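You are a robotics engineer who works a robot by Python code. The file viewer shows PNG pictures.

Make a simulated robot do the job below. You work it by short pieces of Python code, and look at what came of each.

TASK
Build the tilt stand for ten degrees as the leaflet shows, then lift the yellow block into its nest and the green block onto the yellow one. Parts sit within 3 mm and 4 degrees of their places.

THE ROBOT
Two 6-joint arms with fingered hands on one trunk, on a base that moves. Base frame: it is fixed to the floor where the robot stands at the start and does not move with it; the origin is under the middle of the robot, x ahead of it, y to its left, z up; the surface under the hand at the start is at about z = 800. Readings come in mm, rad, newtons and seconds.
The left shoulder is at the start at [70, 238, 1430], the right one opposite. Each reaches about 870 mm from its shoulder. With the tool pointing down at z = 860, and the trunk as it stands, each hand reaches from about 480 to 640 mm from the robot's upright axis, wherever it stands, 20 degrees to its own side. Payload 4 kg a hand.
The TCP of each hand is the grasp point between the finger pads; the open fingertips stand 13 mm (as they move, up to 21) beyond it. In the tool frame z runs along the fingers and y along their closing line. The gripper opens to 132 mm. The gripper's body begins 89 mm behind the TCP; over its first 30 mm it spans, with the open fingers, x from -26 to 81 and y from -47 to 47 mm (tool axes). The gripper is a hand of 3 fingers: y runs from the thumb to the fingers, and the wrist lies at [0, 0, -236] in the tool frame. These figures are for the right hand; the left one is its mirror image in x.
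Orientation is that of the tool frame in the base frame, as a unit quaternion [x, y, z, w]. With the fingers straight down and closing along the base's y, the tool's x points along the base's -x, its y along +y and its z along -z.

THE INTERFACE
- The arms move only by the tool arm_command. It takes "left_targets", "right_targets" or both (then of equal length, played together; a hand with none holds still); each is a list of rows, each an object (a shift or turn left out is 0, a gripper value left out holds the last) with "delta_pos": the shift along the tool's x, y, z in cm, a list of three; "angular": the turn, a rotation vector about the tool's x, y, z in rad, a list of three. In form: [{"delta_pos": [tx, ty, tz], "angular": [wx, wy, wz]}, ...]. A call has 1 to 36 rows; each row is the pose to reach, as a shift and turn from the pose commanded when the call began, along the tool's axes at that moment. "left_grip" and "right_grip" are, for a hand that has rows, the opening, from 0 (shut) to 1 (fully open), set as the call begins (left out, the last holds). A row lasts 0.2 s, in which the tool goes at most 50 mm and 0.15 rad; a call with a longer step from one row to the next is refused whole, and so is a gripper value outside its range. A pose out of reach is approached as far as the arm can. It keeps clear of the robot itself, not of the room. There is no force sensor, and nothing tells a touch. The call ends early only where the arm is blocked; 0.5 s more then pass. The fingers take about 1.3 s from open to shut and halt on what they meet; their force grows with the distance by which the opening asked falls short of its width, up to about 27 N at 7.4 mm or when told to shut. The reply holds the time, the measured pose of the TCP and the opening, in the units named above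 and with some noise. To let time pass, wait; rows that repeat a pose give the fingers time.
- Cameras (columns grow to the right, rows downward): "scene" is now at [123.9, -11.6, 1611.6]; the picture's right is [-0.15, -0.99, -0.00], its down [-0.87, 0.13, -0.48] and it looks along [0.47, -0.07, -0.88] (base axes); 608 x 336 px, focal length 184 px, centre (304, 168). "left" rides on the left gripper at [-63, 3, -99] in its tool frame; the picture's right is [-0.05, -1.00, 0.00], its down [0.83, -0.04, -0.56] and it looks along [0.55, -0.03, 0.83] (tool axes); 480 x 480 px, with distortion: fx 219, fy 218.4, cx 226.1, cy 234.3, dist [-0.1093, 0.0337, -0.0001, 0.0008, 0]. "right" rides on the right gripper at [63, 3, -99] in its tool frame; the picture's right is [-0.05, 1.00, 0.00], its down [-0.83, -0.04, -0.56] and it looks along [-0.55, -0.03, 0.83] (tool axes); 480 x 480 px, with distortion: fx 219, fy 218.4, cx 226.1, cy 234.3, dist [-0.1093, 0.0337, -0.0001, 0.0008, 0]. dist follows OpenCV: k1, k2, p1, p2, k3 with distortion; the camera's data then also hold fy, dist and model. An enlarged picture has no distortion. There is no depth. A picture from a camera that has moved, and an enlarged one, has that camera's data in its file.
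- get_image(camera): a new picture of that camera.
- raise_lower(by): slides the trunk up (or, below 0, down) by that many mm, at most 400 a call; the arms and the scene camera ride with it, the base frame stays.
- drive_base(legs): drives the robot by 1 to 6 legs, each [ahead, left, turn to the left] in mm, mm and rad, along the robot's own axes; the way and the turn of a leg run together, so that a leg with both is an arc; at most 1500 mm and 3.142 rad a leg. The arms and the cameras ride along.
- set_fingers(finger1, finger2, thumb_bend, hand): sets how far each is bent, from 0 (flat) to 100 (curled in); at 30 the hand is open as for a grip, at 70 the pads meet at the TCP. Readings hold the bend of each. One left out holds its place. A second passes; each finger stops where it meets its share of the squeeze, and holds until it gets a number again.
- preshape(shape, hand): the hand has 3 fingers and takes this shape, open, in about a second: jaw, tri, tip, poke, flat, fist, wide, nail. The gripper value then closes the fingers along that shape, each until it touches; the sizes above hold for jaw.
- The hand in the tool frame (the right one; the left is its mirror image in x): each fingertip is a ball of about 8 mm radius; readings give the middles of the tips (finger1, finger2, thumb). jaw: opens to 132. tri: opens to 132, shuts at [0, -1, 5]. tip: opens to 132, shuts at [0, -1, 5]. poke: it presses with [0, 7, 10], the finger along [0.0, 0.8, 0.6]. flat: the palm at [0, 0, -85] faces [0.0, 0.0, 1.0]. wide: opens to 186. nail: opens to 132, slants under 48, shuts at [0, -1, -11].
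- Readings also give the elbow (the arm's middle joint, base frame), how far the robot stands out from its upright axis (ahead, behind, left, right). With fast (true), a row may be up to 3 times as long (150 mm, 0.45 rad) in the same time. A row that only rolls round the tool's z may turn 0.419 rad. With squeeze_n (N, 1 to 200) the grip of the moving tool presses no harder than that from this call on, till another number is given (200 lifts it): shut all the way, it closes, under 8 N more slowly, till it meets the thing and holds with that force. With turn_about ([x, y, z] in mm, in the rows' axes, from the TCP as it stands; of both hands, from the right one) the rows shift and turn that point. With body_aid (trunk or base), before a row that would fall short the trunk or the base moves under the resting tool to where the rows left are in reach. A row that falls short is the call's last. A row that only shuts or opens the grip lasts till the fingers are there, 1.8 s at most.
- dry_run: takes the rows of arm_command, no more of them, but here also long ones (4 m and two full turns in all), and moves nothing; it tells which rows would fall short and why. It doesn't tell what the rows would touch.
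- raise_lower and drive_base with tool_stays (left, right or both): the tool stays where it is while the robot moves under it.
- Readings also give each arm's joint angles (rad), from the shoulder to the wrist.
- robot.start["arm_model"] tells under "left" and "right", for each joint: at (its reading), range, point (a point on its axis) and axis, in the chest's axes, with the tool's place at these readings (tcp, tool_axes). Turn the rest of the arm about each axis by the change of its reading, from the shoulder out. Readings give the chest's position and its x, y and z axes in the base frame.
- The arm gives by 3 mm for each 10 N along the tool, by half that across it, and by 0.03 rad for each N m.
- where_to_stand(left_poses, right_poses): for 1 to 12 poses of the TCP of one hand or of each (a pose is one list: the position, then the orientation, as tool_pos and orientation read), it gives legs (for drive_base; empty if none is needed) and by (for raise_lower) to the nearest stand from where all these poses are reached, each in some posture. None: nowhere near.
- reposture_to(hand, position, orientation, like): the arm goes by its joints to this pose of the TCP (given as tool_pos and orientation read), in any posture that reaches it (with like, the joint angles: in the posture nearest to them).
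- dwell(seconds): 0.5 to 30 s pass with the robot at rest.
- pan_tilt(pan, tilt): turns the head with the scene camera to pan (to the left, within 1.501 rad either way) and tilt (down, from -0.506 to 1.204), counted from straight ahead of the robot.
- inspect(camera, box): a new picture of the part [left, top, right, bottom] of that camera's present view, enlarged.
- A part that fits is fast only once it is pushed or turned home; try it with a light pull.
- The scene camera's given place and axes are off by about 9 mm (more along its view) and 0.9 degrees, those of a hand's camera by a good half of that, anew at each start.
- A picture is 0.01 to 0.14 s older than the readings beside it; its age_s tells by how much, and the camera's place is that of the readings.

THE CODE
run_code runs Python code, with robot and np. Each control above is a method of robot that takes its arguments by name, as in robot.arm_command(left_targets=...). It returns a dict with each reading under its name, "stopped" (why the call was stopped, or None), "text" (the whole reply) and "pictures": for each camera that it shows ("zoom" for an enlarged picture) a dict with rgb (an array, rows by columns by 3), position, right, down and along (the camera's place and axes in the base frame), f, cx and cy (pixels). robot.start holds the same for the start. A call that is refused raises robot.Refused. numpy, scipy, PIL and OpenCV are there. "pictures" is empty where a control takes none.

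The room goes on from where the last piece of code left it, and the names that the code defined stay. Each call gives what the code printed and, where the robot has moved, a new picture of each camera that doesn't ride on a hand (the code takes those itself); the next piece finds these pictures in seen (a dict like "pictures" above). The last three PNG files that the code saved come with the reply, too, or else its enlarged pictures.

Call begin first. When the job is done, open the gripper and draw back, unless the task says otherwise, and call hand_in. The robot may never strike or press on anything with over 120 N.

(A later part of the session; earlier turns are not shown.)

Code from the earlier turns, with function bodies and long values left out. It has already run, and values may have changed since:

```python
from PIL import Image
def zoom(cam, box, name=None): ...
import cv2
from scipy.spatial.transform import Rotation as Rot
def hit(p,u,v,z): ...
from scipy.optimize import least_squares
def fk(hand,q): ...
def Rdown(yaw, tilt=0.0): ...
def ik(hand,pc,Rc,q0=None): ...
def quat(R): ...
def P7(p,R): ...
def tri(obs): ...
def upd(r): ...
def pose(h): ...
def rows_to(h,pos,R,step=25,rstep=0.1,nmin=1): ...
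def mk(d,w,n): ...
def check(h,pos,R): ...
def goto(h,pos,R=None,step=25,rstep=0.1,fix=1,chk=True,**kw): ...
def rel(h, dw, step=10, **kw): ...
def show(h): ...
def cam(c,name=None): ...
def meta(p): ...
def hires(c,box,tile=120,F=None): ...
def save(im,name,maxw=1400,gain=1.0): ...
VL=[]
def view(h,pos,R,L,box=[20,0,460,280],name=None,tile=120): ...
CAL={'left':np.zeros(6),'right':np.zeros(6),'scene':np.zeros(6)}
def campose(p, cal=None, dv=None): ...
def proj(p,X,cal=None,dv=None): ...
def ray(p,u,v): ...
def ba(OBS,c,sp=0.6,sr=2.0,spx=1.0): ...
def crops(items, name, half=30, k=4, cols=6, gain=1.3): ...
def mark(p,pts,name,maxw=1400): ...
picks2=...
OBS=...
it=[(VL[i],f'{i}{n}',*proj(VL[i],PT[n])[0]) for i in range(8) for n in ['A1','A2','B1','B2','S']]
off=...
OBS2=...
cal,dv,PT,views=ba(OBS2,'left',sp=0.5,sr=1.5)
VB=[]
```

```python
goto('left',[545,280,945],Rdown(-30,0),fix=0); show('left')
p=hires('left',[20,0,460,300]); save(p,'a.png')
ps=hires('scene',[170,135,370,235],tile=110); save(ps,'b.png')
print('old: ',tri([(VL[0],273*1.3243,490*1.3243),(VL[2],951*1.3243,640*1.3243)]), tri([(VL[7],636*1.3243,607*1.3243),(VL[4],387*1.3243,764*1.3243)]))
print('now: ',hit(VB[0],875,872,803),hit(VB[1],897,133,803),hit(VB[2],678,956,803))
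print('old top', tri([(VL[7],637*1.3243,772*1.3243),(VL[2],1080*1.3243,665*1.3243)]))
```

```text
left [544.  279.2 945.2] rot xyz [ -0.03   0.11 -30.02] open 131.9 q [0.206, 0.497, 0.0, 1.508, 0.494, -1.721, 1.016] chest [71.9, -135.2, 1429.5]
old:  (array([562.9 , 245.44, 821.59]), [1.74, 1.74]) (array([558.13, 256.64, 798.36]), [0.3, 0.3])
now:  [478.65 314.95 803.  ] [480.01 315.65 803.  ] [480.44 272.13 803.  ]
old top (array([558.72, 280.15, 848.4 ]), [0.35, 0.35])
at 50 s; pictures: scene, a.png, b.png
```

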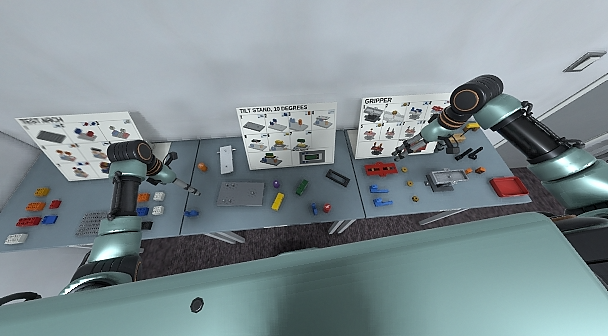

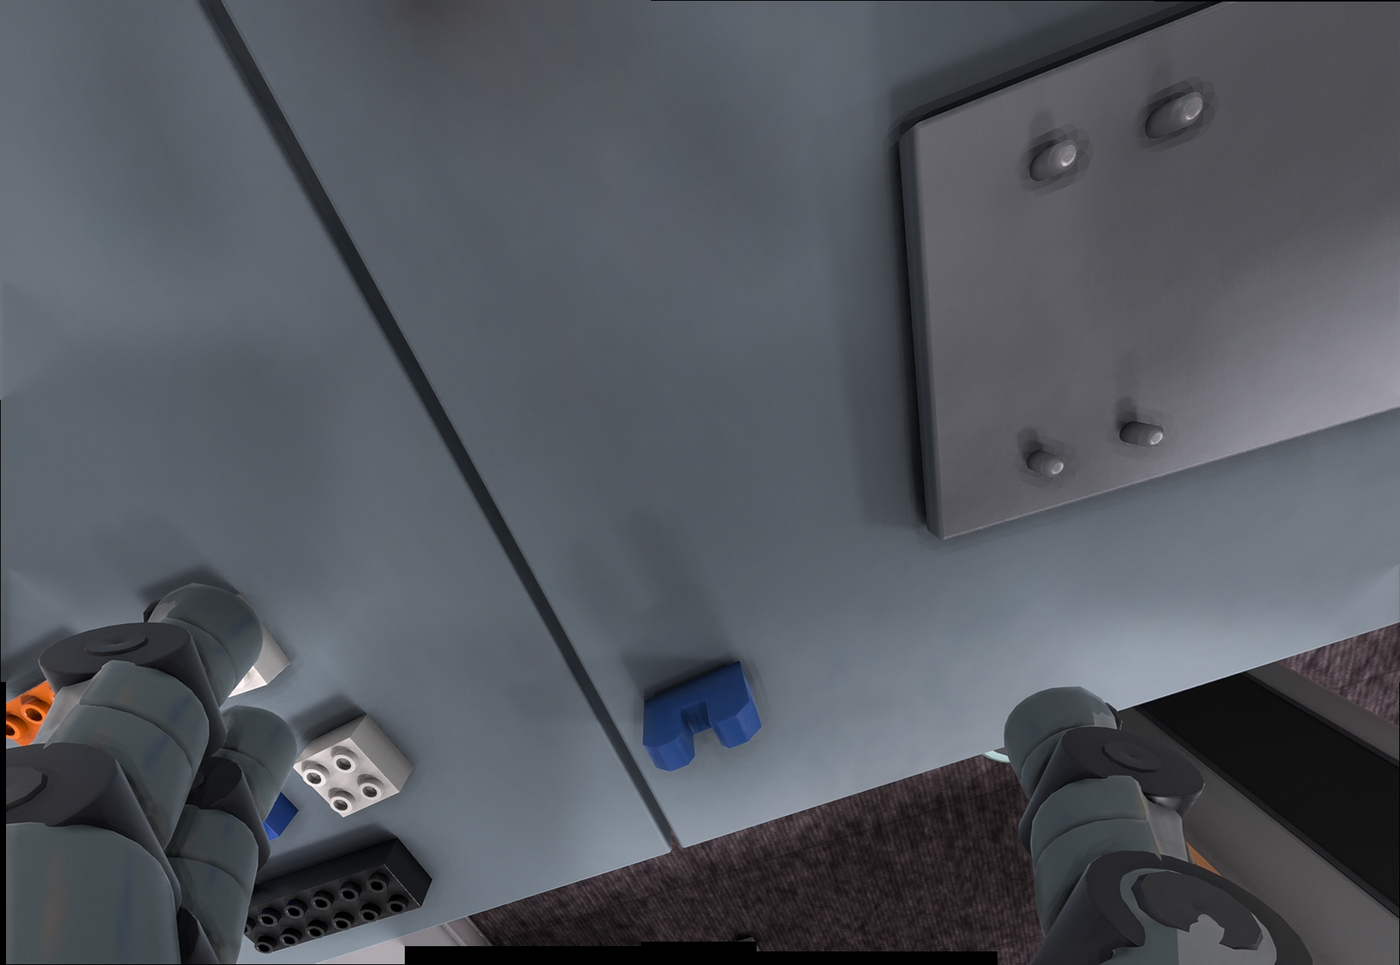

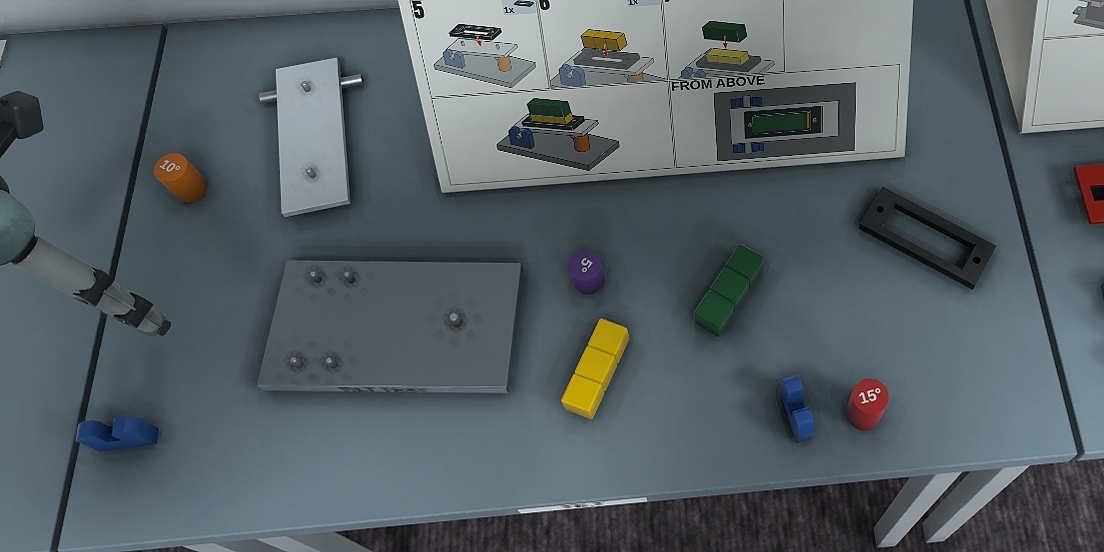

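```python
def boxfor(c,X,half):
    p=cam(c); p['cam']=c; o,R=campose(p); Y=(np.array(X,float)-o)@R
    x,y=Y[:2]/Y[2]
    if c!='scene':
        r2=x*x+y*y; k=1-0.1093*r2+0.0337*r2*r2; x*=k; y*=k
    u=p['f']*x+p['cx']; v=p['f']*y+p['cy']; W,H=(608,336) if c=='scene' else (480,480)
    hy=half*H/W
    u=min(max(u,half),W-half); v=min(max(v,hy),H-hy)
    return [u-half,v-hy,u+half,v+hy]
def snap(c,X,half=60,tile=80,name=None):
    p=hires(c,boxfor(c,X,half),min(tile,2*half))
    if name: save(p,name,gain=1.3)
    return p
def look(h,pos,R,X,L,half=60,name=None,tile=80):
    goto(h,pos,R,fix=0); upd(robot.dwell(seconds=0.5)); show(h)
    L.append(snap(h,X,half,tile,name))
VB=[]; Xb=[472,293,825]
look('left',[510,285,895],Rdown(-10),Xb,VB,name='a.png')
look('left',[480,270,895],Rdown(-80),Xb,VB,name='b.png')
look('left',[450,275,895],Rdown(-150),Xb,VB,name='c.png')
print([v['rgb'].shape for v in VB])
```

```text
left [509.5 285.3 895. ] rot xyz [ 0.01 -0.11 -9.87] open 131.9 q [0.082, 0.508, 0.0, 1.497, 0.506, -1.585, 1.365] chest [71.7, -135.0, 1429.6]
left [480.7 270.9 894.6] rot xyz [  0.09   0.07 -79.93] open 131.9 q [-0.028, 0.525, 0.0, 1.625, 0.524, -1.587, 0.204] chest [71.5, -135.1, 1429.6]
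left [451.3 274.4 894.2] rot xyz [  -0.06   -0.22 -150.34] open 131.9 q [-0.133, 0.595, 0.0, 1.709, 0.592, -1.555, -0.972] chest [71.9, -133.3, 1429.6]
[(706, 706, 3), (707, 710, 3), (706, 709, 3)]
at 59 s; pictures: scene, a.png, b.png, c.png
```

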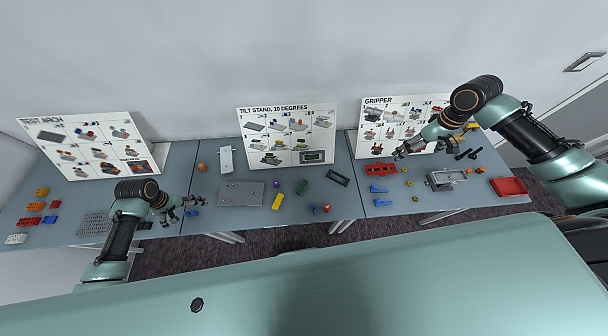

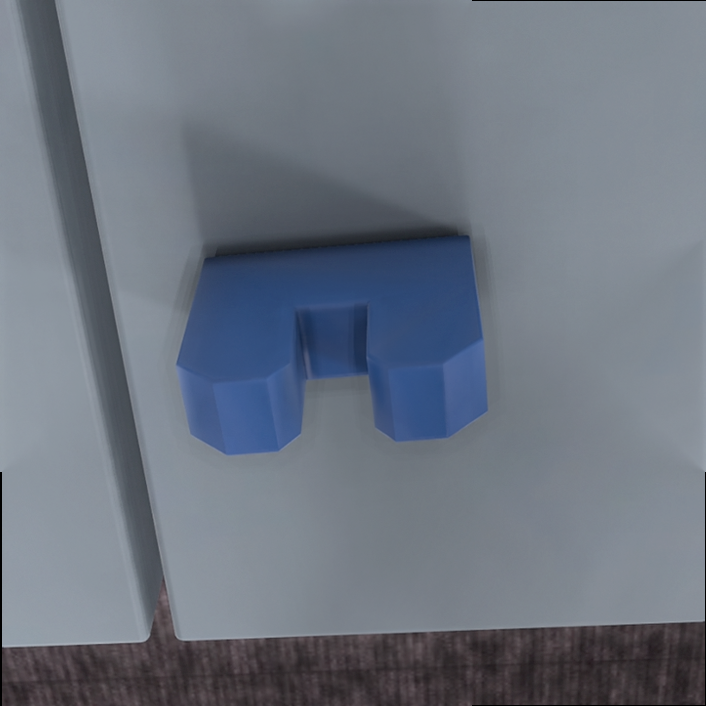

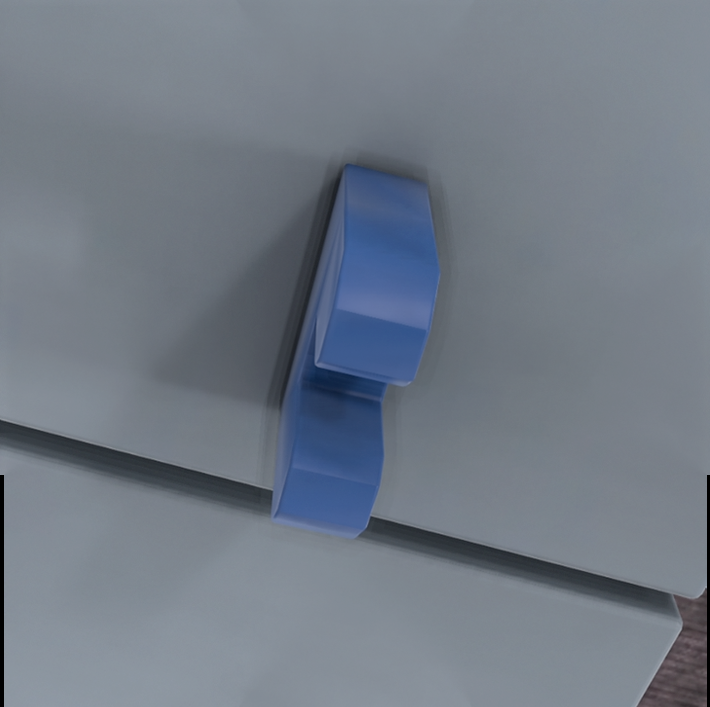

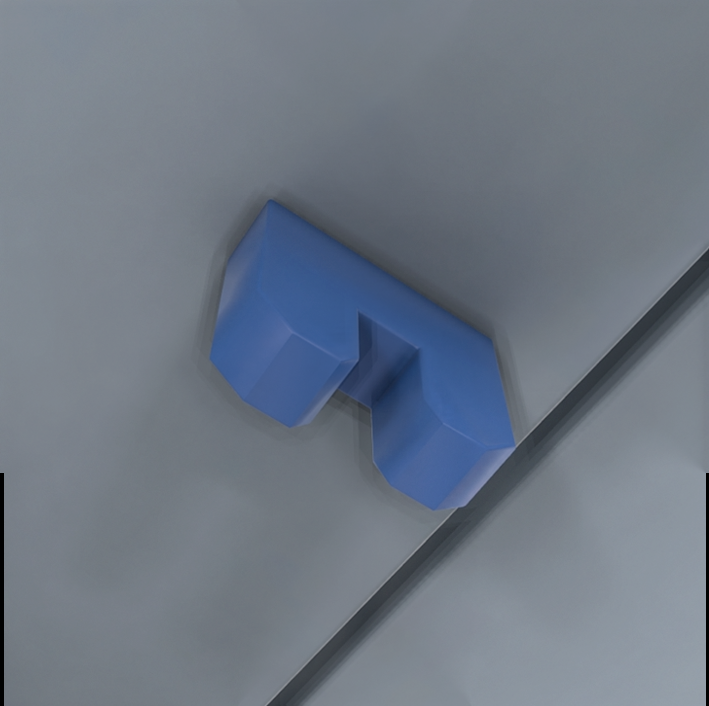

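```python
def bpt(code,D):
    # code: side (+/-), corner kind, face (+/-)
    L,W,H,hs,a,b,n,hn,h0=D; su=1 if code[0]=='+' else -1; sw=1 if code[2]=='+' else -1
    u,z={'0':(L/2,0),'s':(L/2,hs),'a':(a,H),'b':(b,H),'n':(n,hn),'h':(n,h0)}[code[1]]
    return np.array([su*u,-sw*W/2,z])   # x along the length; y = -w
def Rz(d): return Rot.from_euler('z',d,degrees=True).as_matrix()
bp=[{'+0+':(205,259),'-0+':(469,236),'+s+':(177,364),'+a+':(214,382),'+b+':(267,377),'+n+':(294,358),'+h+':(296,310),'-h+':(368,304),'-n+':(367,354),'-b+':(388,368),'-a+':(443,364),'-s+':(484,339),
 '+s-':(191,433),'+a-':(226,455),'+b-':(278,451),'+n-':(301,432),'-n-':(376,428),'-b-':(395,441),'-a-':(448,437),'-s-':(487,411)},
 {'-0+':(346,164),'-0-':(427,181),'-s-':(440,272),'-a+':(337,309),'-a-':(427,329),'-b+':(318,362),'-b-':(410,384),'+b+':(292,466),'+b-':(379,485),'+a+':(273,516),'+a-':(357,537)},
 {'-0-':(271,199),'+0-':(491,339),'+s-':(515,446),'-a-':(292,330),'-b-':(341,362),'-a+':(243,399),'-b+':(290,428),'-s+':(210,357),'+b-':(443,422),'+b+':(390,484),'+a+':(434,510),'-h-':(359,313),'+h-':(419,349)}]
def f(x):
    r=[]; dv=x[13:].reshape(-1,6)
    for p,pk,d in zip(VB,bp,dv):
        X=np.array([bpt(c,x[4:13]) for c in pk])@Rz(x[3]).T+x[:3]
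        r+=list(((proj(p,X,dv=d)-np.array(list(pk.values())))/1.5).ravel())
    return np.r_[r,(dv/np.array([.5]*3+[1.5]*3)).ravel()]
sol=least_squares(f,np.r_[472,293,803,90,46,14,44,38,17,9,5,40,22,np.zeros(18)])
sd=np.sqrt(np.diag(np.linalg.inv(sol.jac.T@sol.jac)))
print(sol.x[:13],'\n',sd[:13],'\n',sol.x[13:].reshape(-1,6),np.sqrt(np.mean(sol.fun[:-18]**2))*1.5)
BD=sol.x[4:13].copy(); Bpose=sol.x[:4].copy()
```

```text
[472.65 295.32 801.12  88.57  43.87  12.35  39.94  33.9   16.24   8.32   5.38  35.58  21.16] 
 [0.35 0.4  0.97 0.14 0.23 0.09 0.34 0.35 0.1  0.07 0.08 0.38 0.37] 
 [[ 0.03 -0.25  0.3  -0.91 -0.   -0.01]
 [ 0.13  0.34 -0.4   0.13 -0.33  0.45]
 [-0.17 -0.09  0.11  0.16  0.2  -0.37]] 1.3681510012075118
at 59 s; pictures: none, as the robot has not moved
```

```python
goto('left',[472.6,295.3,900],Rdown(-91.4),fix=0); show('left')
def grip(h,g,n=1,**kw):
    return upd(robot.arm_command(**{h+'_targets':[{"delta_pos":[0,0,0],"angular":[0,0,0]}]*n,h+'_grip':float(g)},**kw))
ims=[]
for g in [0.75,0.6,0.5,0.4,0.3,0.2,0.1]:
    r=grip('left',g); r=upd(robot.dwell(seconds=0.5)); print(g,r['left_opening'],r['left_bend'],r['left_fingertips'])
    if g in(0.5,0.3,0.1): ims.append(cam('left')['rgb'])
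save(np.hstack(ims),'a.png',maxw=1500)
save(zoom('scene',[120,165,230,235]),'b.png')
```

```text
left [472.  294.1 900.7] rot xyz [  0.08  -0.08 -90.97] open 131.9 q [-0.058, 0.616, 0.0, 1.627, 0.618, -1.555, 0.019] chest [72.2, -133.2, 1429.6]
0.75 98.1 [40.0, 40.0, 41.0] [[-11.9, 56.6, 5.5], [11.0, 56.5, 4.7], [0.4, -57.7, 5.2]]
0.6 78.9 [46.0, 46.0, 47.0] [[-12.3, 47.1, 5.7], [11.6, 47.5, 5.5], [-0.7, -48.7, 5.5]]
0.5 66.1 [50.0, 50.0, 50.0] [[-11.7, 41.4, 5.0], [11.6, 41.3, 5.3], [0.1, -42.4, 3.9]]
0.4 52.9 [54.0, 54.0, 54.0] [[-11.8, 34.0, 5.8], [11.8, 34.2, 4.7], [-0.2, -35.2, 3.8]]
0.3 39.5 [58.0, 58.0, 58.0] [[-12.6, 28.1, 5.8], [11.7, 27.7, 5.1], [-0.2, -29.7, 4.4]]
0.2 26.7 [63.0, 63.0, 62.0] [[-11.9, 20.7, 5.4], [11.6, 20.8, 5.4], [-0.7, -22.0, 4.5]]
0.1 12.5 [66.0, 66.0, 66.0] [[-12.4, 15.5, 5.8], [11.7, 14.9, 5.0], [-0.4, -15.6, 4.3]]
at 73 s; pictures: scene, a.png, b.png
```

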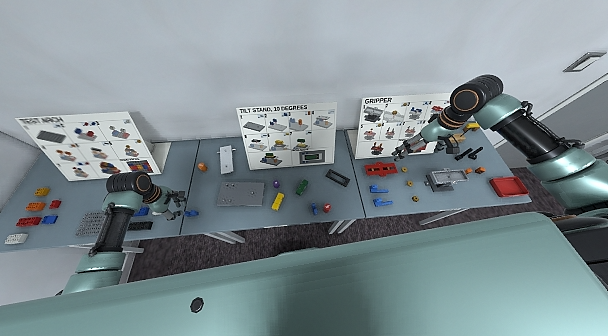

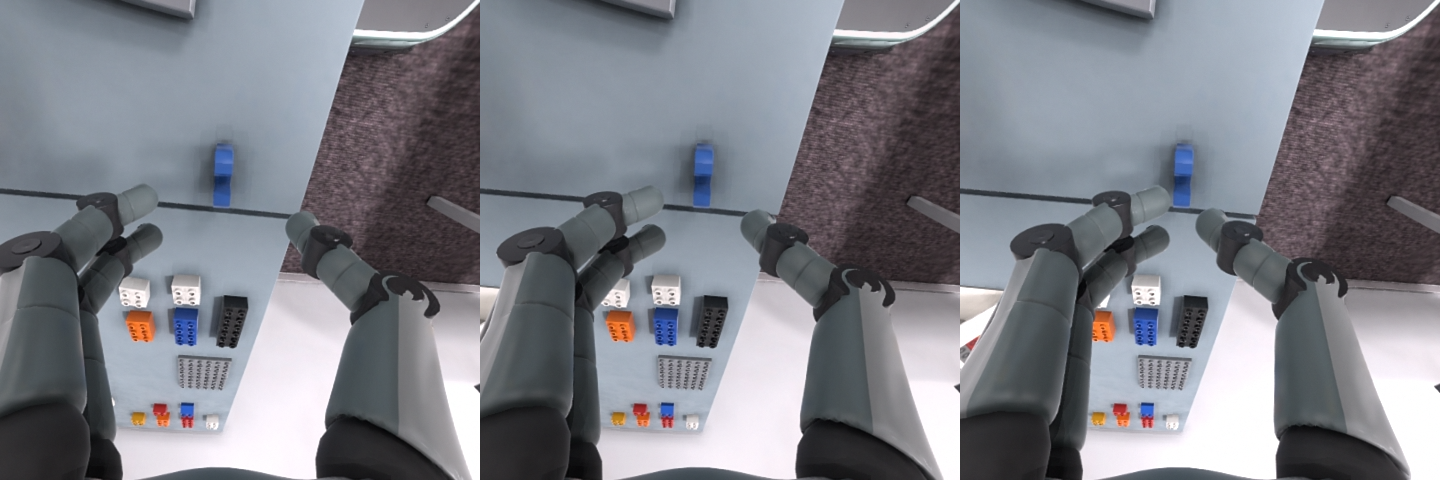

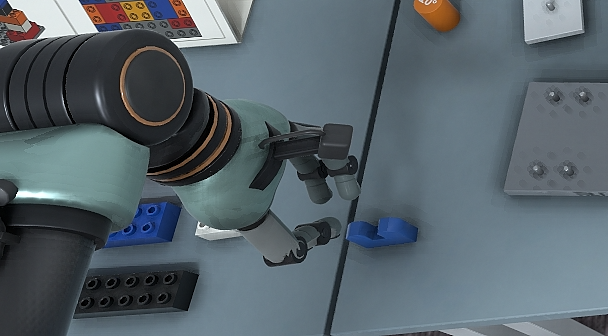

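```python
from PIL import ImageDraw
def bearing_parts(D):
    L,W,H,hs,a,b,n,hn,h0=D
    polys=[[(-L/2,0),(L/2,0),(L/2,h0),(-L/2,h0)]]
    for s in(1,-1): polys.append([(s*n,0),(s*L/2,0),(s*L/2,hs),(s*a,H),(s*b,H),(s*n,hn)])
    return [np.array([[u,w,z] for w in(-W/2,W/2) for u,z in pl]) for pl in polys]
def prism_edges(V):
    n=len(V)//2; E=[]
    for i in range(n): E+=[(V[i],V[(i+1)%n]),(V[n+i],V[n+(i+1)%n])]+([(V[i],V[n+i])] if n<12 else [])
    return E
def overlay(p,objs,name=None,gain=1.3,maxw=1400,pts=None,k=1):
    im=np.clip(255*(p['rgb']/255.)**(1/gain),0,255).astype(np.uint8)
    im=np.ascontiguousarray(cv2.resize(im,None,fx=k,fy=k,interpolation=cv2.INTER_CUBIC) if k!=1 else im)
    for parts,R,t,col in objs:
        for V in parts:
            for a,b in prism_edges(V@R.T+t):
                q=(proj(p,np.array([a,b]))+.5)*k-.5
                if np.abs(q).max()<1e4: cv2.line(im,tuple(int(v) for v in q[0]*16),tuple(int(v) for v in q[1]*16),col,1,cv2.LINE_AA,4)
    for X in (pts or []):
        q=(proj(p,X)[0]+.5)*k-.5
        if np.abs(q).max()<1e4: cv2.circle(im,tuple(int(v) for v in q*16),32,(255,0,0),-1,cv2.LINE_AA,4)
    if name: save(im,name,maxw)
    return im
BP=bearing_parts(BD)
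grip('left',0.3)
Rg=Rdown(Bpose[3]-180)
goto('left',[Bpose[0],Bpose[1],860],Rg); show('left')
p=snap('left',Bpose[:3]+[0,0,20],80); overlay(p,[(BP,Rz(Bpose[3]),Bpose[:3],(255,255,0))],'a.png')
goto('left',[Bpose[0],Bpose[1],821],Rg,step=10); show('left')
p=snap('left',Bpose[:3]+[0,0,20],110); overlay(p,[(BP,Rz(Bpose[3]),Bpose[:3],(255,255,0))],'b.png')
```

```text
left [473.3 296.7 859.6] rot xyz [ -0.     0.16 -91.46] open 38.3 q [-0.031, 0.539, 0.0, 1.492, 0.545, -1.47, -0.065] chest [72.1, -133.3, 1429.6]
left [472.9 297.7 821.7] rot xyz [  0.     0.   -91.46] open 38.3 q [0.003, 0.482, 0.0, 1.346, 0.494, -1.374, -0.129] chest [72.1, -133.3, 1429.6]
at 77 s; pictures: scene, a.png, b.png
```

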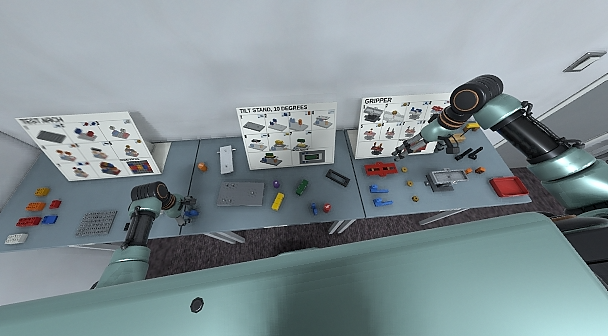

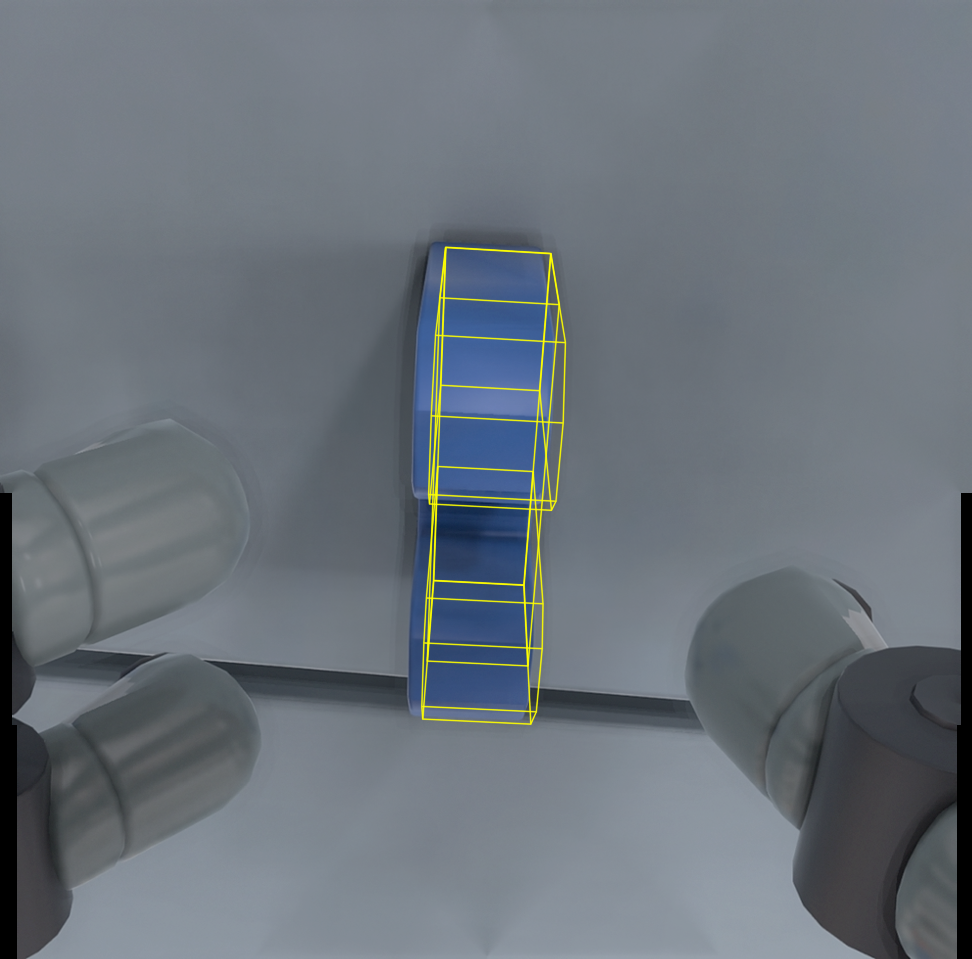

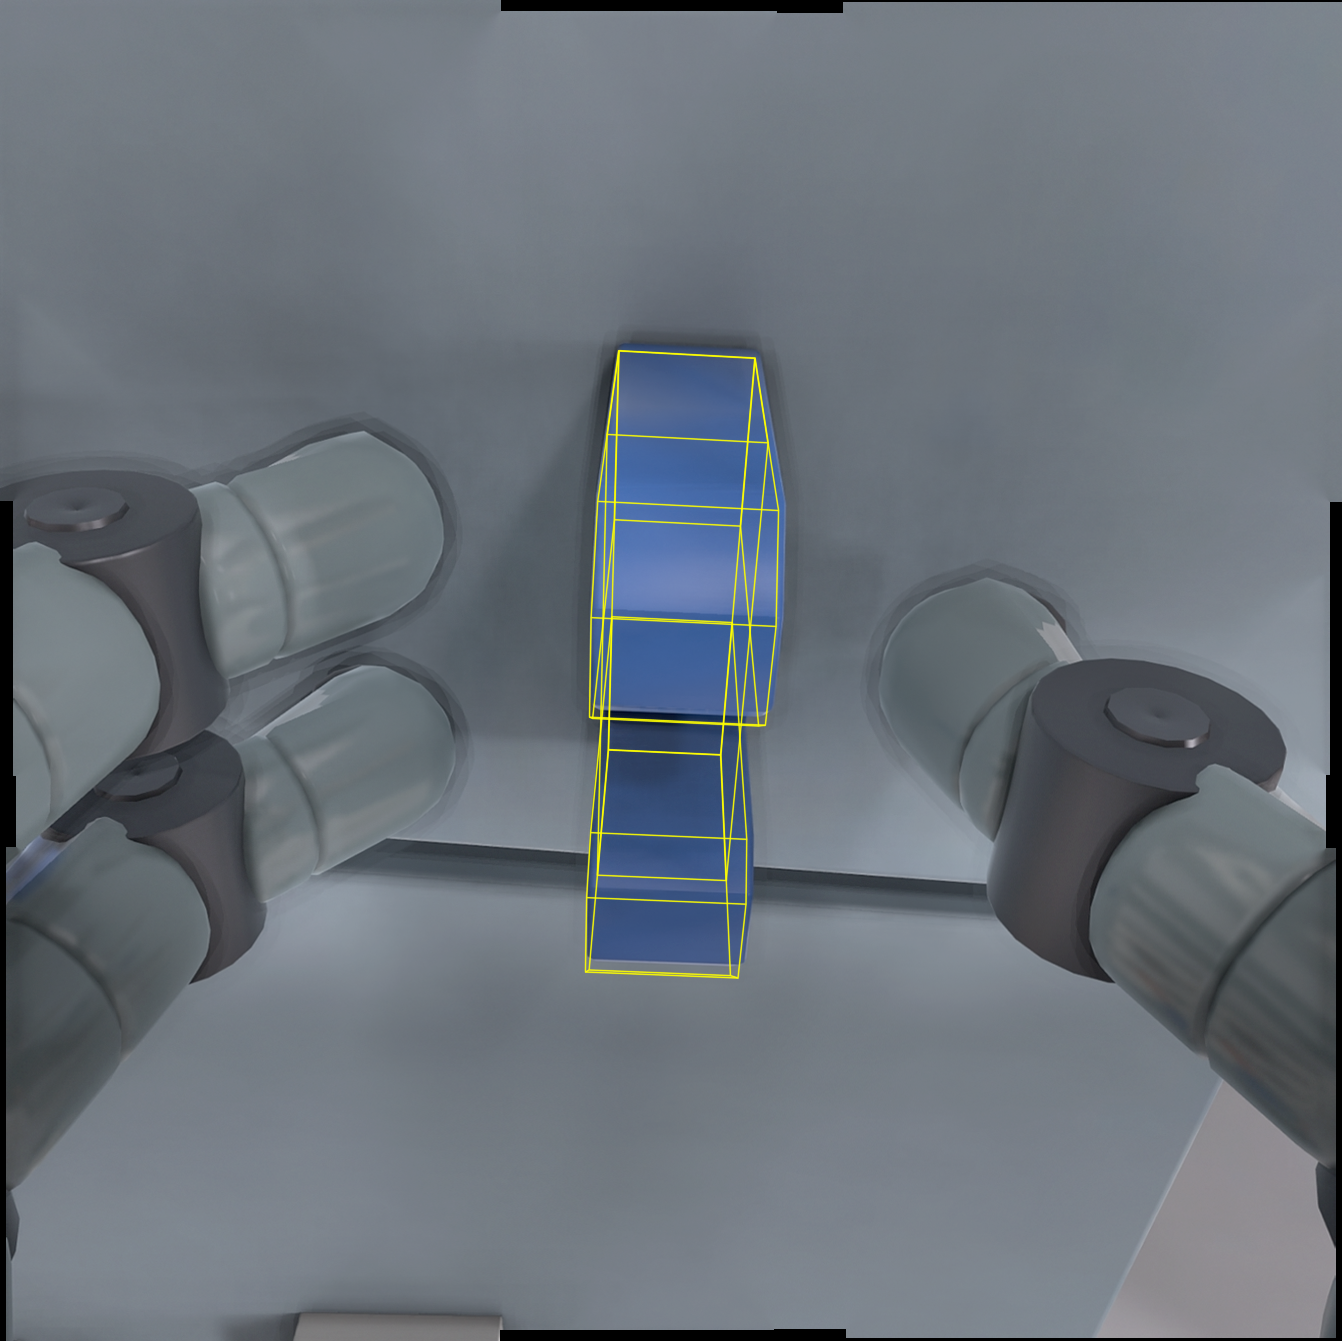

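```python
allv=VL+VB
for v in allv: campose(v)
CT_t=np.mean([v['tool'][1].T@(v['position']-v['tool'][0]) for v in allv],0)
CT_R=Rot.from_matrix([v['tool'][1].T@v['R0'] for v in allv]).mean().as_matrix()
print(CT_t,np.std([v['tool'][1].T@(v['position']-v['tool'][0]) for v in allv],0)); print(CT_R)
def toolof(p):
    # tool pose that goes with the picture (with its view correction)
    o,R=campose(p,cal=np.zeros(6)); Rt=R@CT_R.T
    return o-Rt@CT_t,Rt
def score(rgb,col):
    f=cv2.GaussianBlur(rgb.astype(np.float32),(0,0),1.0); R,G,B=f[...,0],f[...,1],f[...,2]; S=R+G+B+15
    return {'blue':(B-R)/S*3,'orange':(R-B)/S*2,'yellow':((R+G)/2-B)/S*2.5,'green':(G-(R+B)/2)/S*4}[col]
def contour(p,col,thr,minlen=80):
    sc=score(p['rgb'],col); k=3
    big=cv2.resize(sc,None,fx=k,fy=k,interpolation=cv2.INTER_LINEAR)
    cs,_=cv2.findContours((big>thr).astype(np.uint8),cv2.RETR_LIST,cv2.CHAIN_APPROX_NONE)
    cs=[c[::6,0,:] for c in cs if len(c)>minlen*k]
    return (np.vstack(cs)+.5)/k-.5
def sdist(p,parts,R,t,C,dv=None):
    out=[]
    for V in parts:
        q=proj(p,V@R.T+t,dv=dv); h=q[cv2.convexHull(q.astype(np.float32),returnPoints=False)[:,0]]
        e=np.roll(h,-1,0)-h; l=np.linalg.norm(e,axis=1); ok=l>1e-6; h,e,l=h[ok],e[ok],l[ok]
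        n=np.c_[e[:,1],-e[:,0]]/l[:,None]
        if np.sum(n*(h-h.mean(0)))<0: n=-n
        out.append(((C[:,None,:]-h[None])*n[None]).sum(2).max(1))
    return np.min(out,0)
def silfit(p,parts,R,t,C,sig=(3,3,0.7,15,15,60),gate=25,verbose=True,grow=True):
    # pose fit with priors sig (mm x3, mrad x3; in the part's own axes)
    sig=np.array(sig,float); x=np.zeros(7)
    def pz(x): return R@Rot.from_rotvec(x[3:6]/1000).as_matrix(), t+R@x[:3]
    for g in (gate,gate/2.5,4):
        d=sdist(p,parts,*pz(x),C)-x[6]; Cs=C[np.abs(d)<g]; w=np.sqrt(60/len(Cs))
        def f(x):
            d=sdist(p,parts,*pz(x),Cs)-x[6]; c=g/3
            d=np.sign(d)*np.sqrt(2*c*c*(np.sqrt(1+(d/c)**2)-1))
            return np.r_[d*w,x[:6]/sig,x[6]/(2 if grow else 0.01)]
        s=least_squares(f,x,diff_step=None,x_scale=[1,1,1,10,10,10,1]); x=s.x
    sd=np.sqrt(np.diag(np.linalg.inv(s.jac.T@s.jac)))
    if verbose: print(' fit',x,'+-',sd,'n',len(Cs),'/',len(C),'rms',np.sqrt(np.mean((sdist(p,parts,*pz(x),Cs)-x[6])**2)).round(2))
    return pz(x)
def intool(p,R,t):
    pt,Rt=toolof(p); return Rt.T@R, Rt.T@(t-pt)
sc=score(p['rgb'],'blue'); print([round(float(sc[v,u]),2) for u,v in [(690,400),(690,560),(680,740),(670,920),(560,500),(850,450),(660,1020),(380,500),(605,420)]])
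C=contour(p,'blue',0.55)
R1,t1=silfit(p,BP,Rz(Bpose[3]),Bpose[:3],C,sig=(3,3,1,3,3,30))
Rr,tr=intool(p,R1,t1); print(tr,Rot.from_matrix(Rr@np.diag([1,-1,-1])).as_euler('xyz',degrees=True))
im=overlay(p,[(BP,R1,t1,(255,255,0))])
for u,v in C: im[int(round(v)),int(round(u))]=(255,0,0)
save(im[300:1050,450:900],'a.png')
```

```text
[-62.28   3.39 -98.88] [0.54 0.85 0.67]
[[-0.05  0.83  0.55]
 [-1.   -0.04 -0.03]
 [-0.   -0.55  0.83]]
[0.74, 0.74, 0.8, 0.94, 0.21, 0.18, 0.16, 0.15, 0.34]
 fit [ 0.37  0.27 -2.29 -0.73 -5.72  1.65  4.09] +- [0.1  0.05 0.18 1.42 2.41 1.06 0.3 ] n 769 / 800 rms 1.14
[-1.38 -1.37 21.54] [-0.06  0.47 -0.17]
at 77 s; pictures: a.png
```

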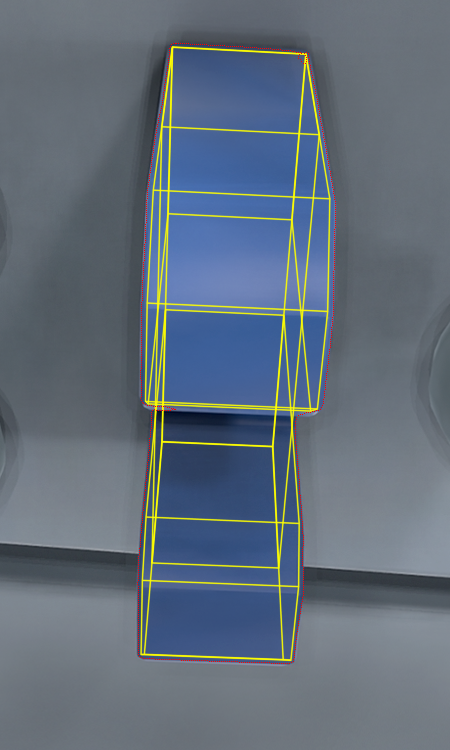

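```python
CT_t=np.array([-62.6,3.2,-98.9])
pB=p
vs=VB+[pB]; Cs=[contour(v,'blue',0.5) for v in vs]
x=np.r_[Bpose,BD,np.zeros(6*len(vs))]
for g in (12,5,3):
    sel=[c[np.abs(sdist(v,bearing_parts(x[4:13]),Rz(x[3]),x[:3],c,dv=x[13+6*i:19+6*i]))<g] for i,(v,c) in enumerate(zip(vs,Cs))]
    def f(x):
        parts=bearing_parts(x[4:13]); dv=x[13:].reshape(-1,6)
        r=[sdist(v,parts,Rz(x[3]),x[:3],c,dv=d)*np.sqrt(60/len(c)) for v,c,d in zip(vs,sel,dv)]
        return np.r_[np.concatenate(r),(dv/np.array([.6]*3+[1.5]*3)).ravel(),(x[4:13]-BD)/0.6]
    sol=least_squares(f,x); x=sol.x
sd=np.sqrt(np.diag(np.linalg.inv(sol.jac.T@sol.jac)))
print(x[:13],'\n',sd[:13],'\n',x[13:].reshape(-1,6),[(len(a),len(b)) for a,b in zip(sel,Cs)],2*sol.cost)
BD2=x[4:13].copy(); BP=bearing_parts(BD2); Bpose=x[:4].copy()
for i,v in enumerate(vs): v['dv']=x[13+6*i:19+6*i].copy()
Rr,tr=intool(pB,Rz(Bpose[3]),Bpose[:3]); print(tr,Rot.from_matrix(Rr@np.diag([1,-1,-1])).as_euler('xyz',degrees=True))
save(np.hstack([overlay(v,[(BP,Rz(Bpose[3]),Bpose[:3],(255,255,0))])[130:580,150:550] for v in VB]),'a.png')
```

```text
[472.82 295.28 800.69  88.92  43.61  12.68  39.77  33.58  15.84   8.52   5.67  35.64  20.7 ] 
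 [0.32 0.38 0.73 0.06 0.17 0.06 0.19 0.18 0.17 0.16 0.05 0.22 0.16] 
 [[-0.36 -0.37 -0.85 -0.36 -0.55 -0.13]
 [ 0.04 -0.78  1.52  1.23 -5.06 -1.83]
 [-0.27  0.14 -0.18 -0.6  -0.76 -0.56]
 [ 0.59  1.   -0.46 -0.98  0.02  2.79]] [(499, 499), (450, 457), (417, 437), (768, 783)] 257.31685342771317
[-3.   -1.52 19.15] [-0.02  0.2  -0.26]
at 77 s; pictures: a.png
```

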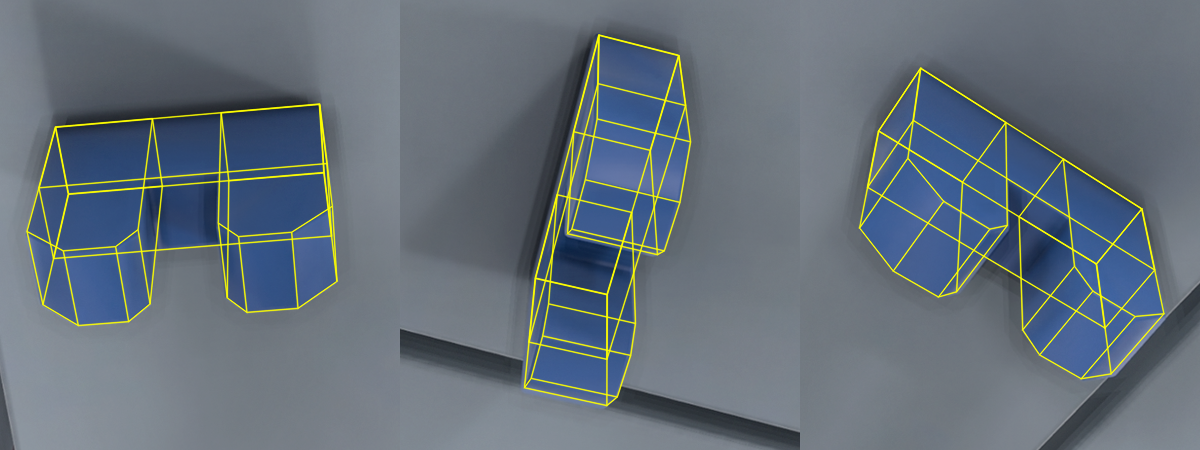

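```python
def trel(h,d,w=(0,0,0),step=10,rstep=0.1,hold=0,**kw):
    # shift (mm) and turn (rad) in the tool's axes, from the commanded pose
    d=np.array(d,float); w=np.array(w,float)
    n=max(1,int(np.ceil(np.linalg.norm(d)/step)),int(np.ceil(np.linalg.norm(w)/rstep)))
    rows=mk(d,w,n); rows+= [rows[-1]]*hold
    return upd(robot.arm_command(**{h+'_targets':rows},**kw))
FL=np.diag([1.,-1,-1])
def desc(Rr,tr): return f"t {tr} rot {Rot.from_matrix(Rr@FL).as_euler('xyz',degrees=True)}"
trel('left',[-2.1,-1.0,0.5],hold=1); show('left')
p=snap('left',Bpose[:3]+[0,0,20],70)
R1,t1=silfit(p,BP,Rz(Bpose[3]),Bpose[:3],contour(p,'blue',0.5),sig=(3,3,0.3,2,2,30)); print(desc(*intool(p,R1,t1)))
r=grip('left',0.0,squeeze_n=15); r=upd(robot.dwell(seconds=0.5)); print(r['left_opening'],r['left_fingertips']); show('left')
p=snap('left',Bpose[:3]+[0,0,20],70)
R1,t1=silfit(p,BP,Rz(Bpose[3]),Bpose[:3],contour(p,'blue',0.5),sig=(3,3,0.3,20,20,30)); print(desc(*intool(p,R1,t1)))
overlay(p,[(BP,R1,t1,(255,255,0))],'a.png')
```

```text
left [472.6 294.8 820.2] rot xyz [  0.     0.   -91.46] open 38.3 q [-0.002, 0.478, 0.0, 1.353, 0.49, -1.374, -0.126] chest [72.1, -133.4, 1429.6]
 fit [-2.29  0.5   0.7  -1.17  0.26 -3.95  1.33] +- [0.09 0.04 0.14 1.15 1.72 0.95 0.25] n 772 / 779 rms 0.68
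t [-0.93 -0.1  19.14] rot [-0.05  0.05 -0.14]
9.9 [[-11.2, 10.3, 5.2], [11.7, 11.6, 5.3], [0.1, -13.7, 4.1]]
left [472.5 294.9 820.3] rot xyz [  0.     0.   -91.46] open 9.9 q [-0.002, 0.478, 0.0, 1.353, 0.49, -1.374, -0.126] chest [72.1, -133.4, 1429.6]
 fit [-1.84  2.21  0.82 20.14 13.16 -7.07  2.25] +- [0.09 0.05 0.15 1.43 3.   0.99 0.26] n 780 / 786 rms 0.93
t [-0.58 -1.71 19.03] rot [ 1.16 -0.69  0.03]
at 80 s; pictures: scene, a.png
```

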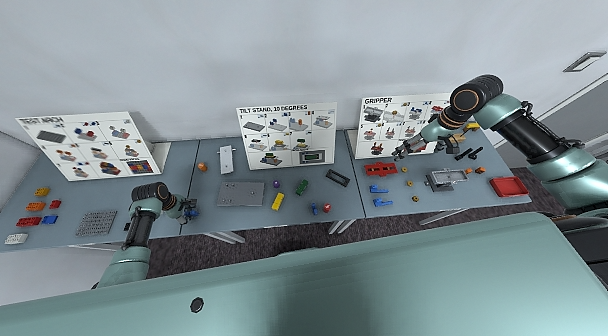

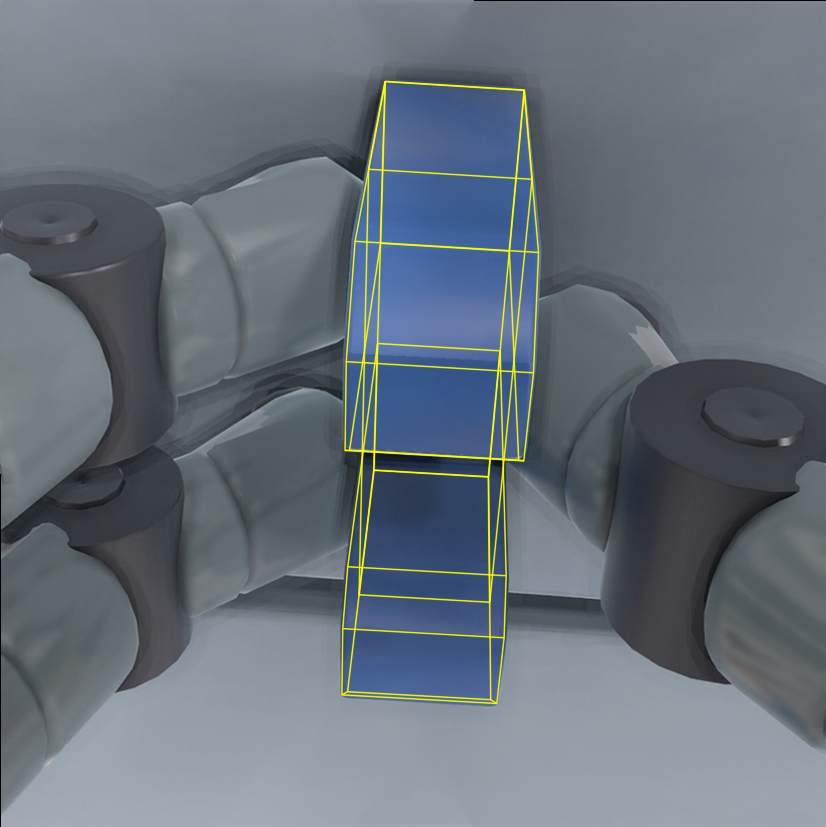

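```python
HB=intool(p,R1,t1)
trel('left',[0,0,-20],step=7); trel('left',[0,0,-50],step=20); show('left')
YAW=-99.76; ex=Rz(YAW)[:,0]; ey=Rz(YAW)[:,1]      # ex: along the plate, from the bearings to the post; ey: away from the robot
C4=np.mean([PT[k] for k in('A1','A2','B1','B2')],0); ZP=830.2; ZB=816.5; C4[2]=ZP
PIN={'A1':C4-14*ex+37*ey,'A2':C4+14*ex+37*ey,'B1':C4-14*ex-37*ey,'B2':C4+14*ex-37*ey,'S':np.r_[PT['S'][:2],ZP]}
print({k:PIN[k]-PT[k] for k in PIN})
def tool_for(H,Rp,tp):
    Rt=Rp@H[0].T; return tp-Rt@H[1],Rt
RA=Rz(YAW+180); tA=np.r_[(C4+37*ey)[:2],ZB]; tB=np.r_[(C4-37*ey)[:2],ZB]
pt,Rt=tool_for(HB,RA,tA+[0,0,14+35])
goto('left',[pt[0],pt[1],900],Rt,fix=0); goto('left',pt-14*ex,Rt,fix=0); upd(robot.dwell(seconds=0.5)); show('left')
p=hires('left',[130,20,410,300],80)
def held(p,H):
    pt,Rt=toolof(p); return Rt@H[0],pt+Rt@H[1]
R1,t1=silfit(p,BP,*held(p,HB),contour(p,'blue',0.5),sig=(1,1,0.3,20,10,20)); print(desc(*intool(p,R1,t1)))
overlay(p,[(BP,R1,t1,(255,255,0))],'a.png',pts=list(PIN.values()))
crops([(p,n,*proj(p,PIN[n])[0]) for n in PIN],'b.png',half=40,k=3,cols=5)
```

```text
left [469.2 297.5 891.4] rot xyz [ -0.     0.16 -91.62] open 9.9 q [-0.061, 0.604, 0.0, 1.602, 0.604, -1.532, -0.007] chest [72.0, -133.2, 1429.6]
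{'A1': array([-0.07,  0.02,  0.39]), 'A2': array([-0.01, -0.  , -0.19]), 'B1': array([0.07, 0.  , 0.1 ]), 'B2': array([ 0.01, -0.02,  0.03]), 'S': array([ 0.  ,  0.  , -0.22])}
left [581.9 144.4 884. ] rot xyz [  0.94   0.4  -99.65] open 9.9 q [0.288, 0.096, 0.0, 1.344, 0.089, -1.613, -0.188] chest [72.2, -134.7, 1428.8]
 fit [ 0.    0.05 -0.06  5.39  7.15  1.1   1.89] +- [0.09 0.06 0.18 1.6  4.36 1.08 0.31] n 700 / 1148 rms 1.54
t [-0.58 -1.76 19.09] rot [ 1.47 -1.1  -0.05]
at 85 s; pictures: scene, a.png, b.png
```

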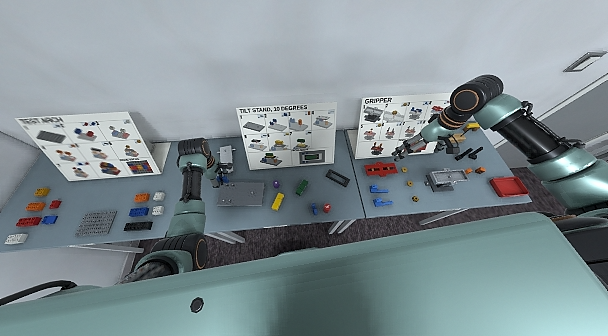

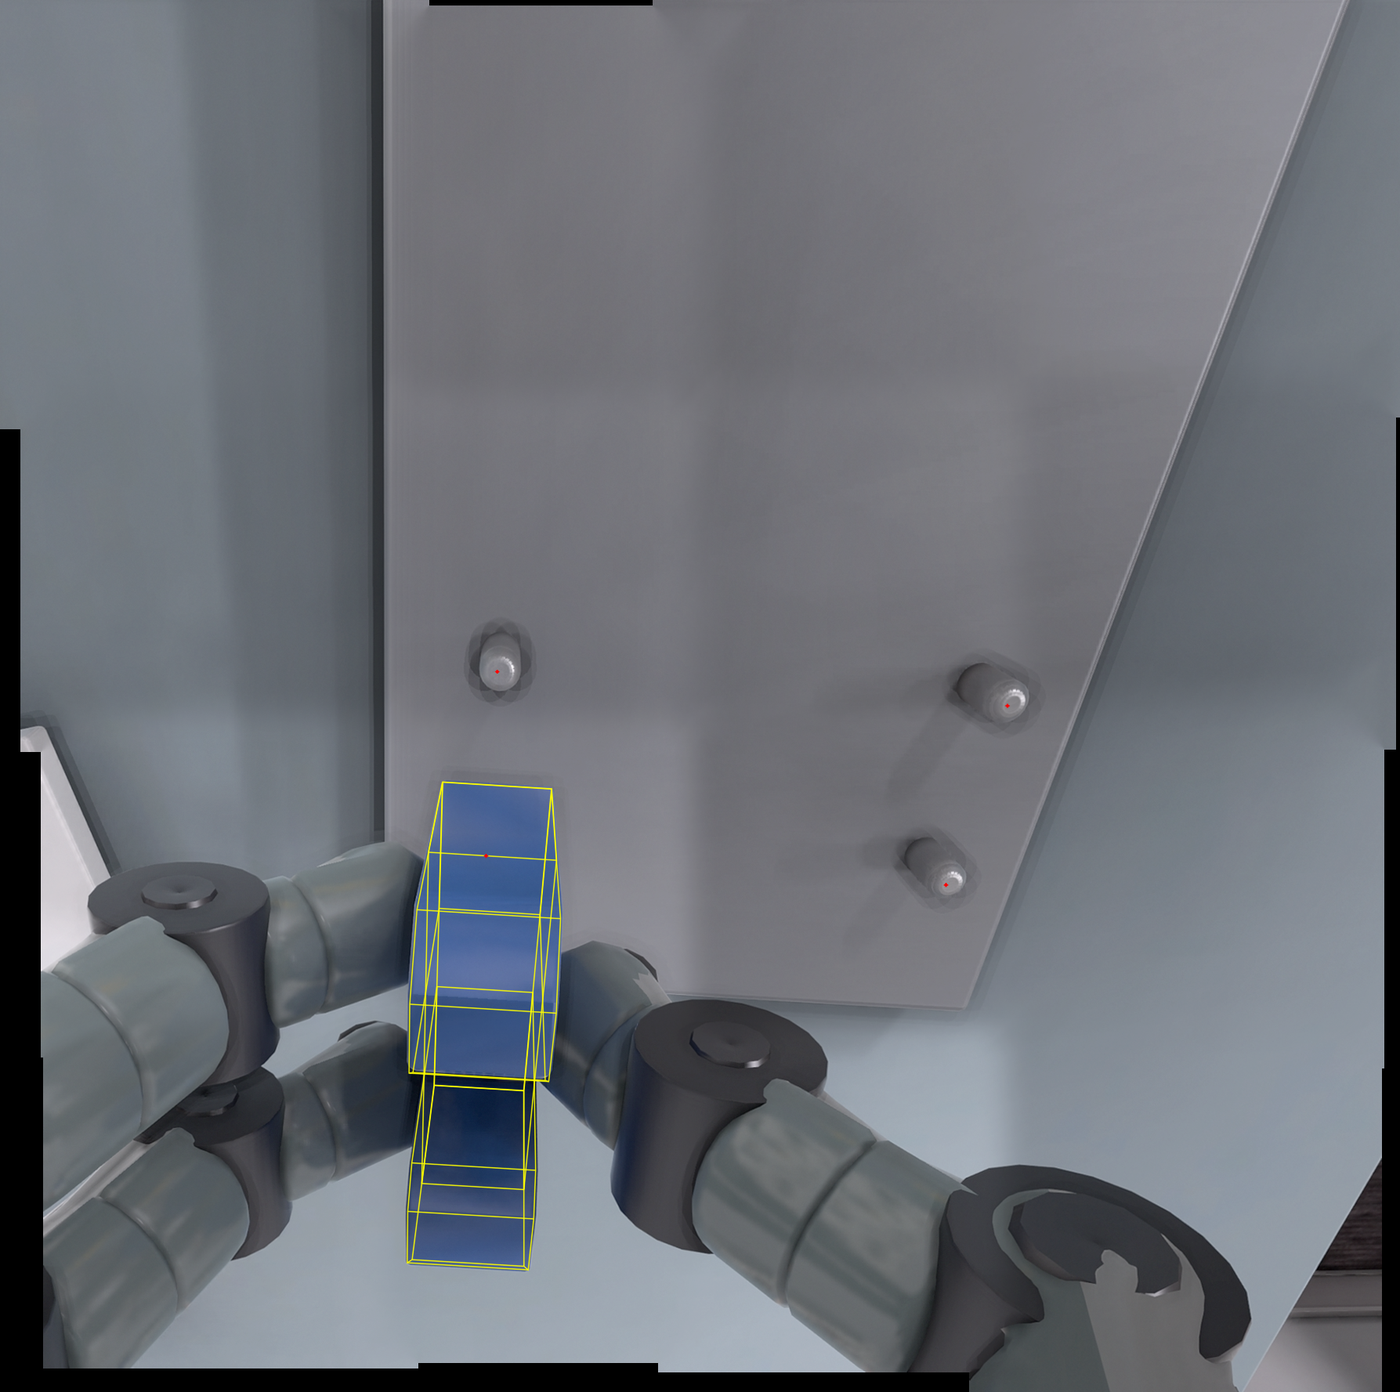

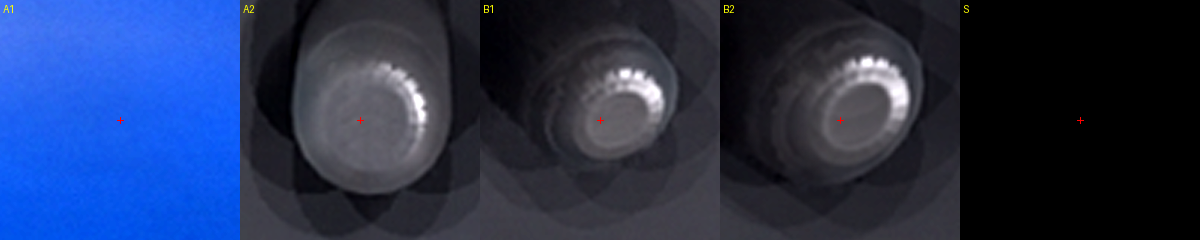

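```python
def localize(p,obs,sp=0.8,sr=1.5,spx=1.0):
    X=np.array([o[0] for o in obs]); U=np.array([o[1] for o in obs])
    s=least_squares(lambda d:np.r_[((proj(p,X,dv=d)-U)/spx).ravel(),d/np.array([sp]*3+[sr]*3)],np.zeros(6))
    p['dv']=s.x; print(' dv',s.x,'res',s.fun[:-6]*spx)
def loc_off(p,pts,offs,k=3,**kw):
    localize(p,[(pts[n],proj(p,pts[n])[0]+np.array(o)/k) for n,o in offs.items()],**kw)
def move_from(p,h,pt,Rt,**kw):
    p0,R0=toolof(p); d=R0.T@(pt-p0); w=Rot.from_matrix(R0.T@Rt).as_rotvec(); print(' move',d,np.degrees(w))
    return trel(h,d,w,**kw)
HB=(Rot.from_euler('xyz',[1.3,0,0],degrees=True).as_matrix()@FL,np.array([-0.6,-1.75,19.1]))
loc_off(p,PIN,dict(A2=(9,5),B1=(18,1),B2=(20,-6)))
R1,t1=silfit(p,BP,*held(p,HB),contour(p,'blue',0.5),sig=(1,1,0.3,20,1,20)); print(desc(*intool(p,R1,t1)))
HB=intool(p,R1,t1)
move_from(p,'left',*tool_for(HB,RA,tA+[0,0,13.7+3]),step=8,hold=1); upd(robot.dwell(seconds=0.5)); show('left')
p=hires('left',[150,90,430,300],80)
R1,t1=silfit(p,BP,*held(p,HB),contour(p,'blue',0.5),sig=(1,1,0.3,20,1,20)); print(desc(*intool(p,R1,t1)))
overlay(p,[(BP,R1,t1,(255,255,0))],'a.png',pts=list(PIN.values())+[PT['c4']])
crops([(p,n,*proj(p,PIN[n])[0]) for n in ['B1','B2']],'b.png',half=50,k=3,cols=2)
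```

```text
dv [ 0.33  0.07 -0.65 -0.02  0.1  -2.06] res [ 0.26 -1.23 -0.09 -0.03 -0.24  1.21]
 fit [-0.08  0.05  0.6   4.12  0.16  0.93  1.09] +- [0.09 0.06 0.14 1.54 0.99 1.07 0.29] n 705 / 1148 rms 1.44
t [-0.68 -1.79 18.5 ] rot [ 1.54 -0.01 -0.05]
 move [-12.61  -0.32  32.2 ] [-0.57 -0.48  0.15]
left [580.8 132.1 851.4] rot xyz [  1.34   0.52 -99.65] open 9.9 q [0.284, 0.065, 0.0, 1.25, 0.059, -1.508, -0.188] chest [72.1, -135.1, 1428.8]
 fit [-0.04 -0.04  0.05 -0.29  0.04 -2.04  0.94] +- [0.09 0.05 0.14 1.43 0.96 1.02 0.27] n 728 / 961 rms 0.83
t [-0.72 -1.75 18.45] rot [ 1.52 -0.01  0.06]
at 87 s; pictures: scene, a.png, b.png
```

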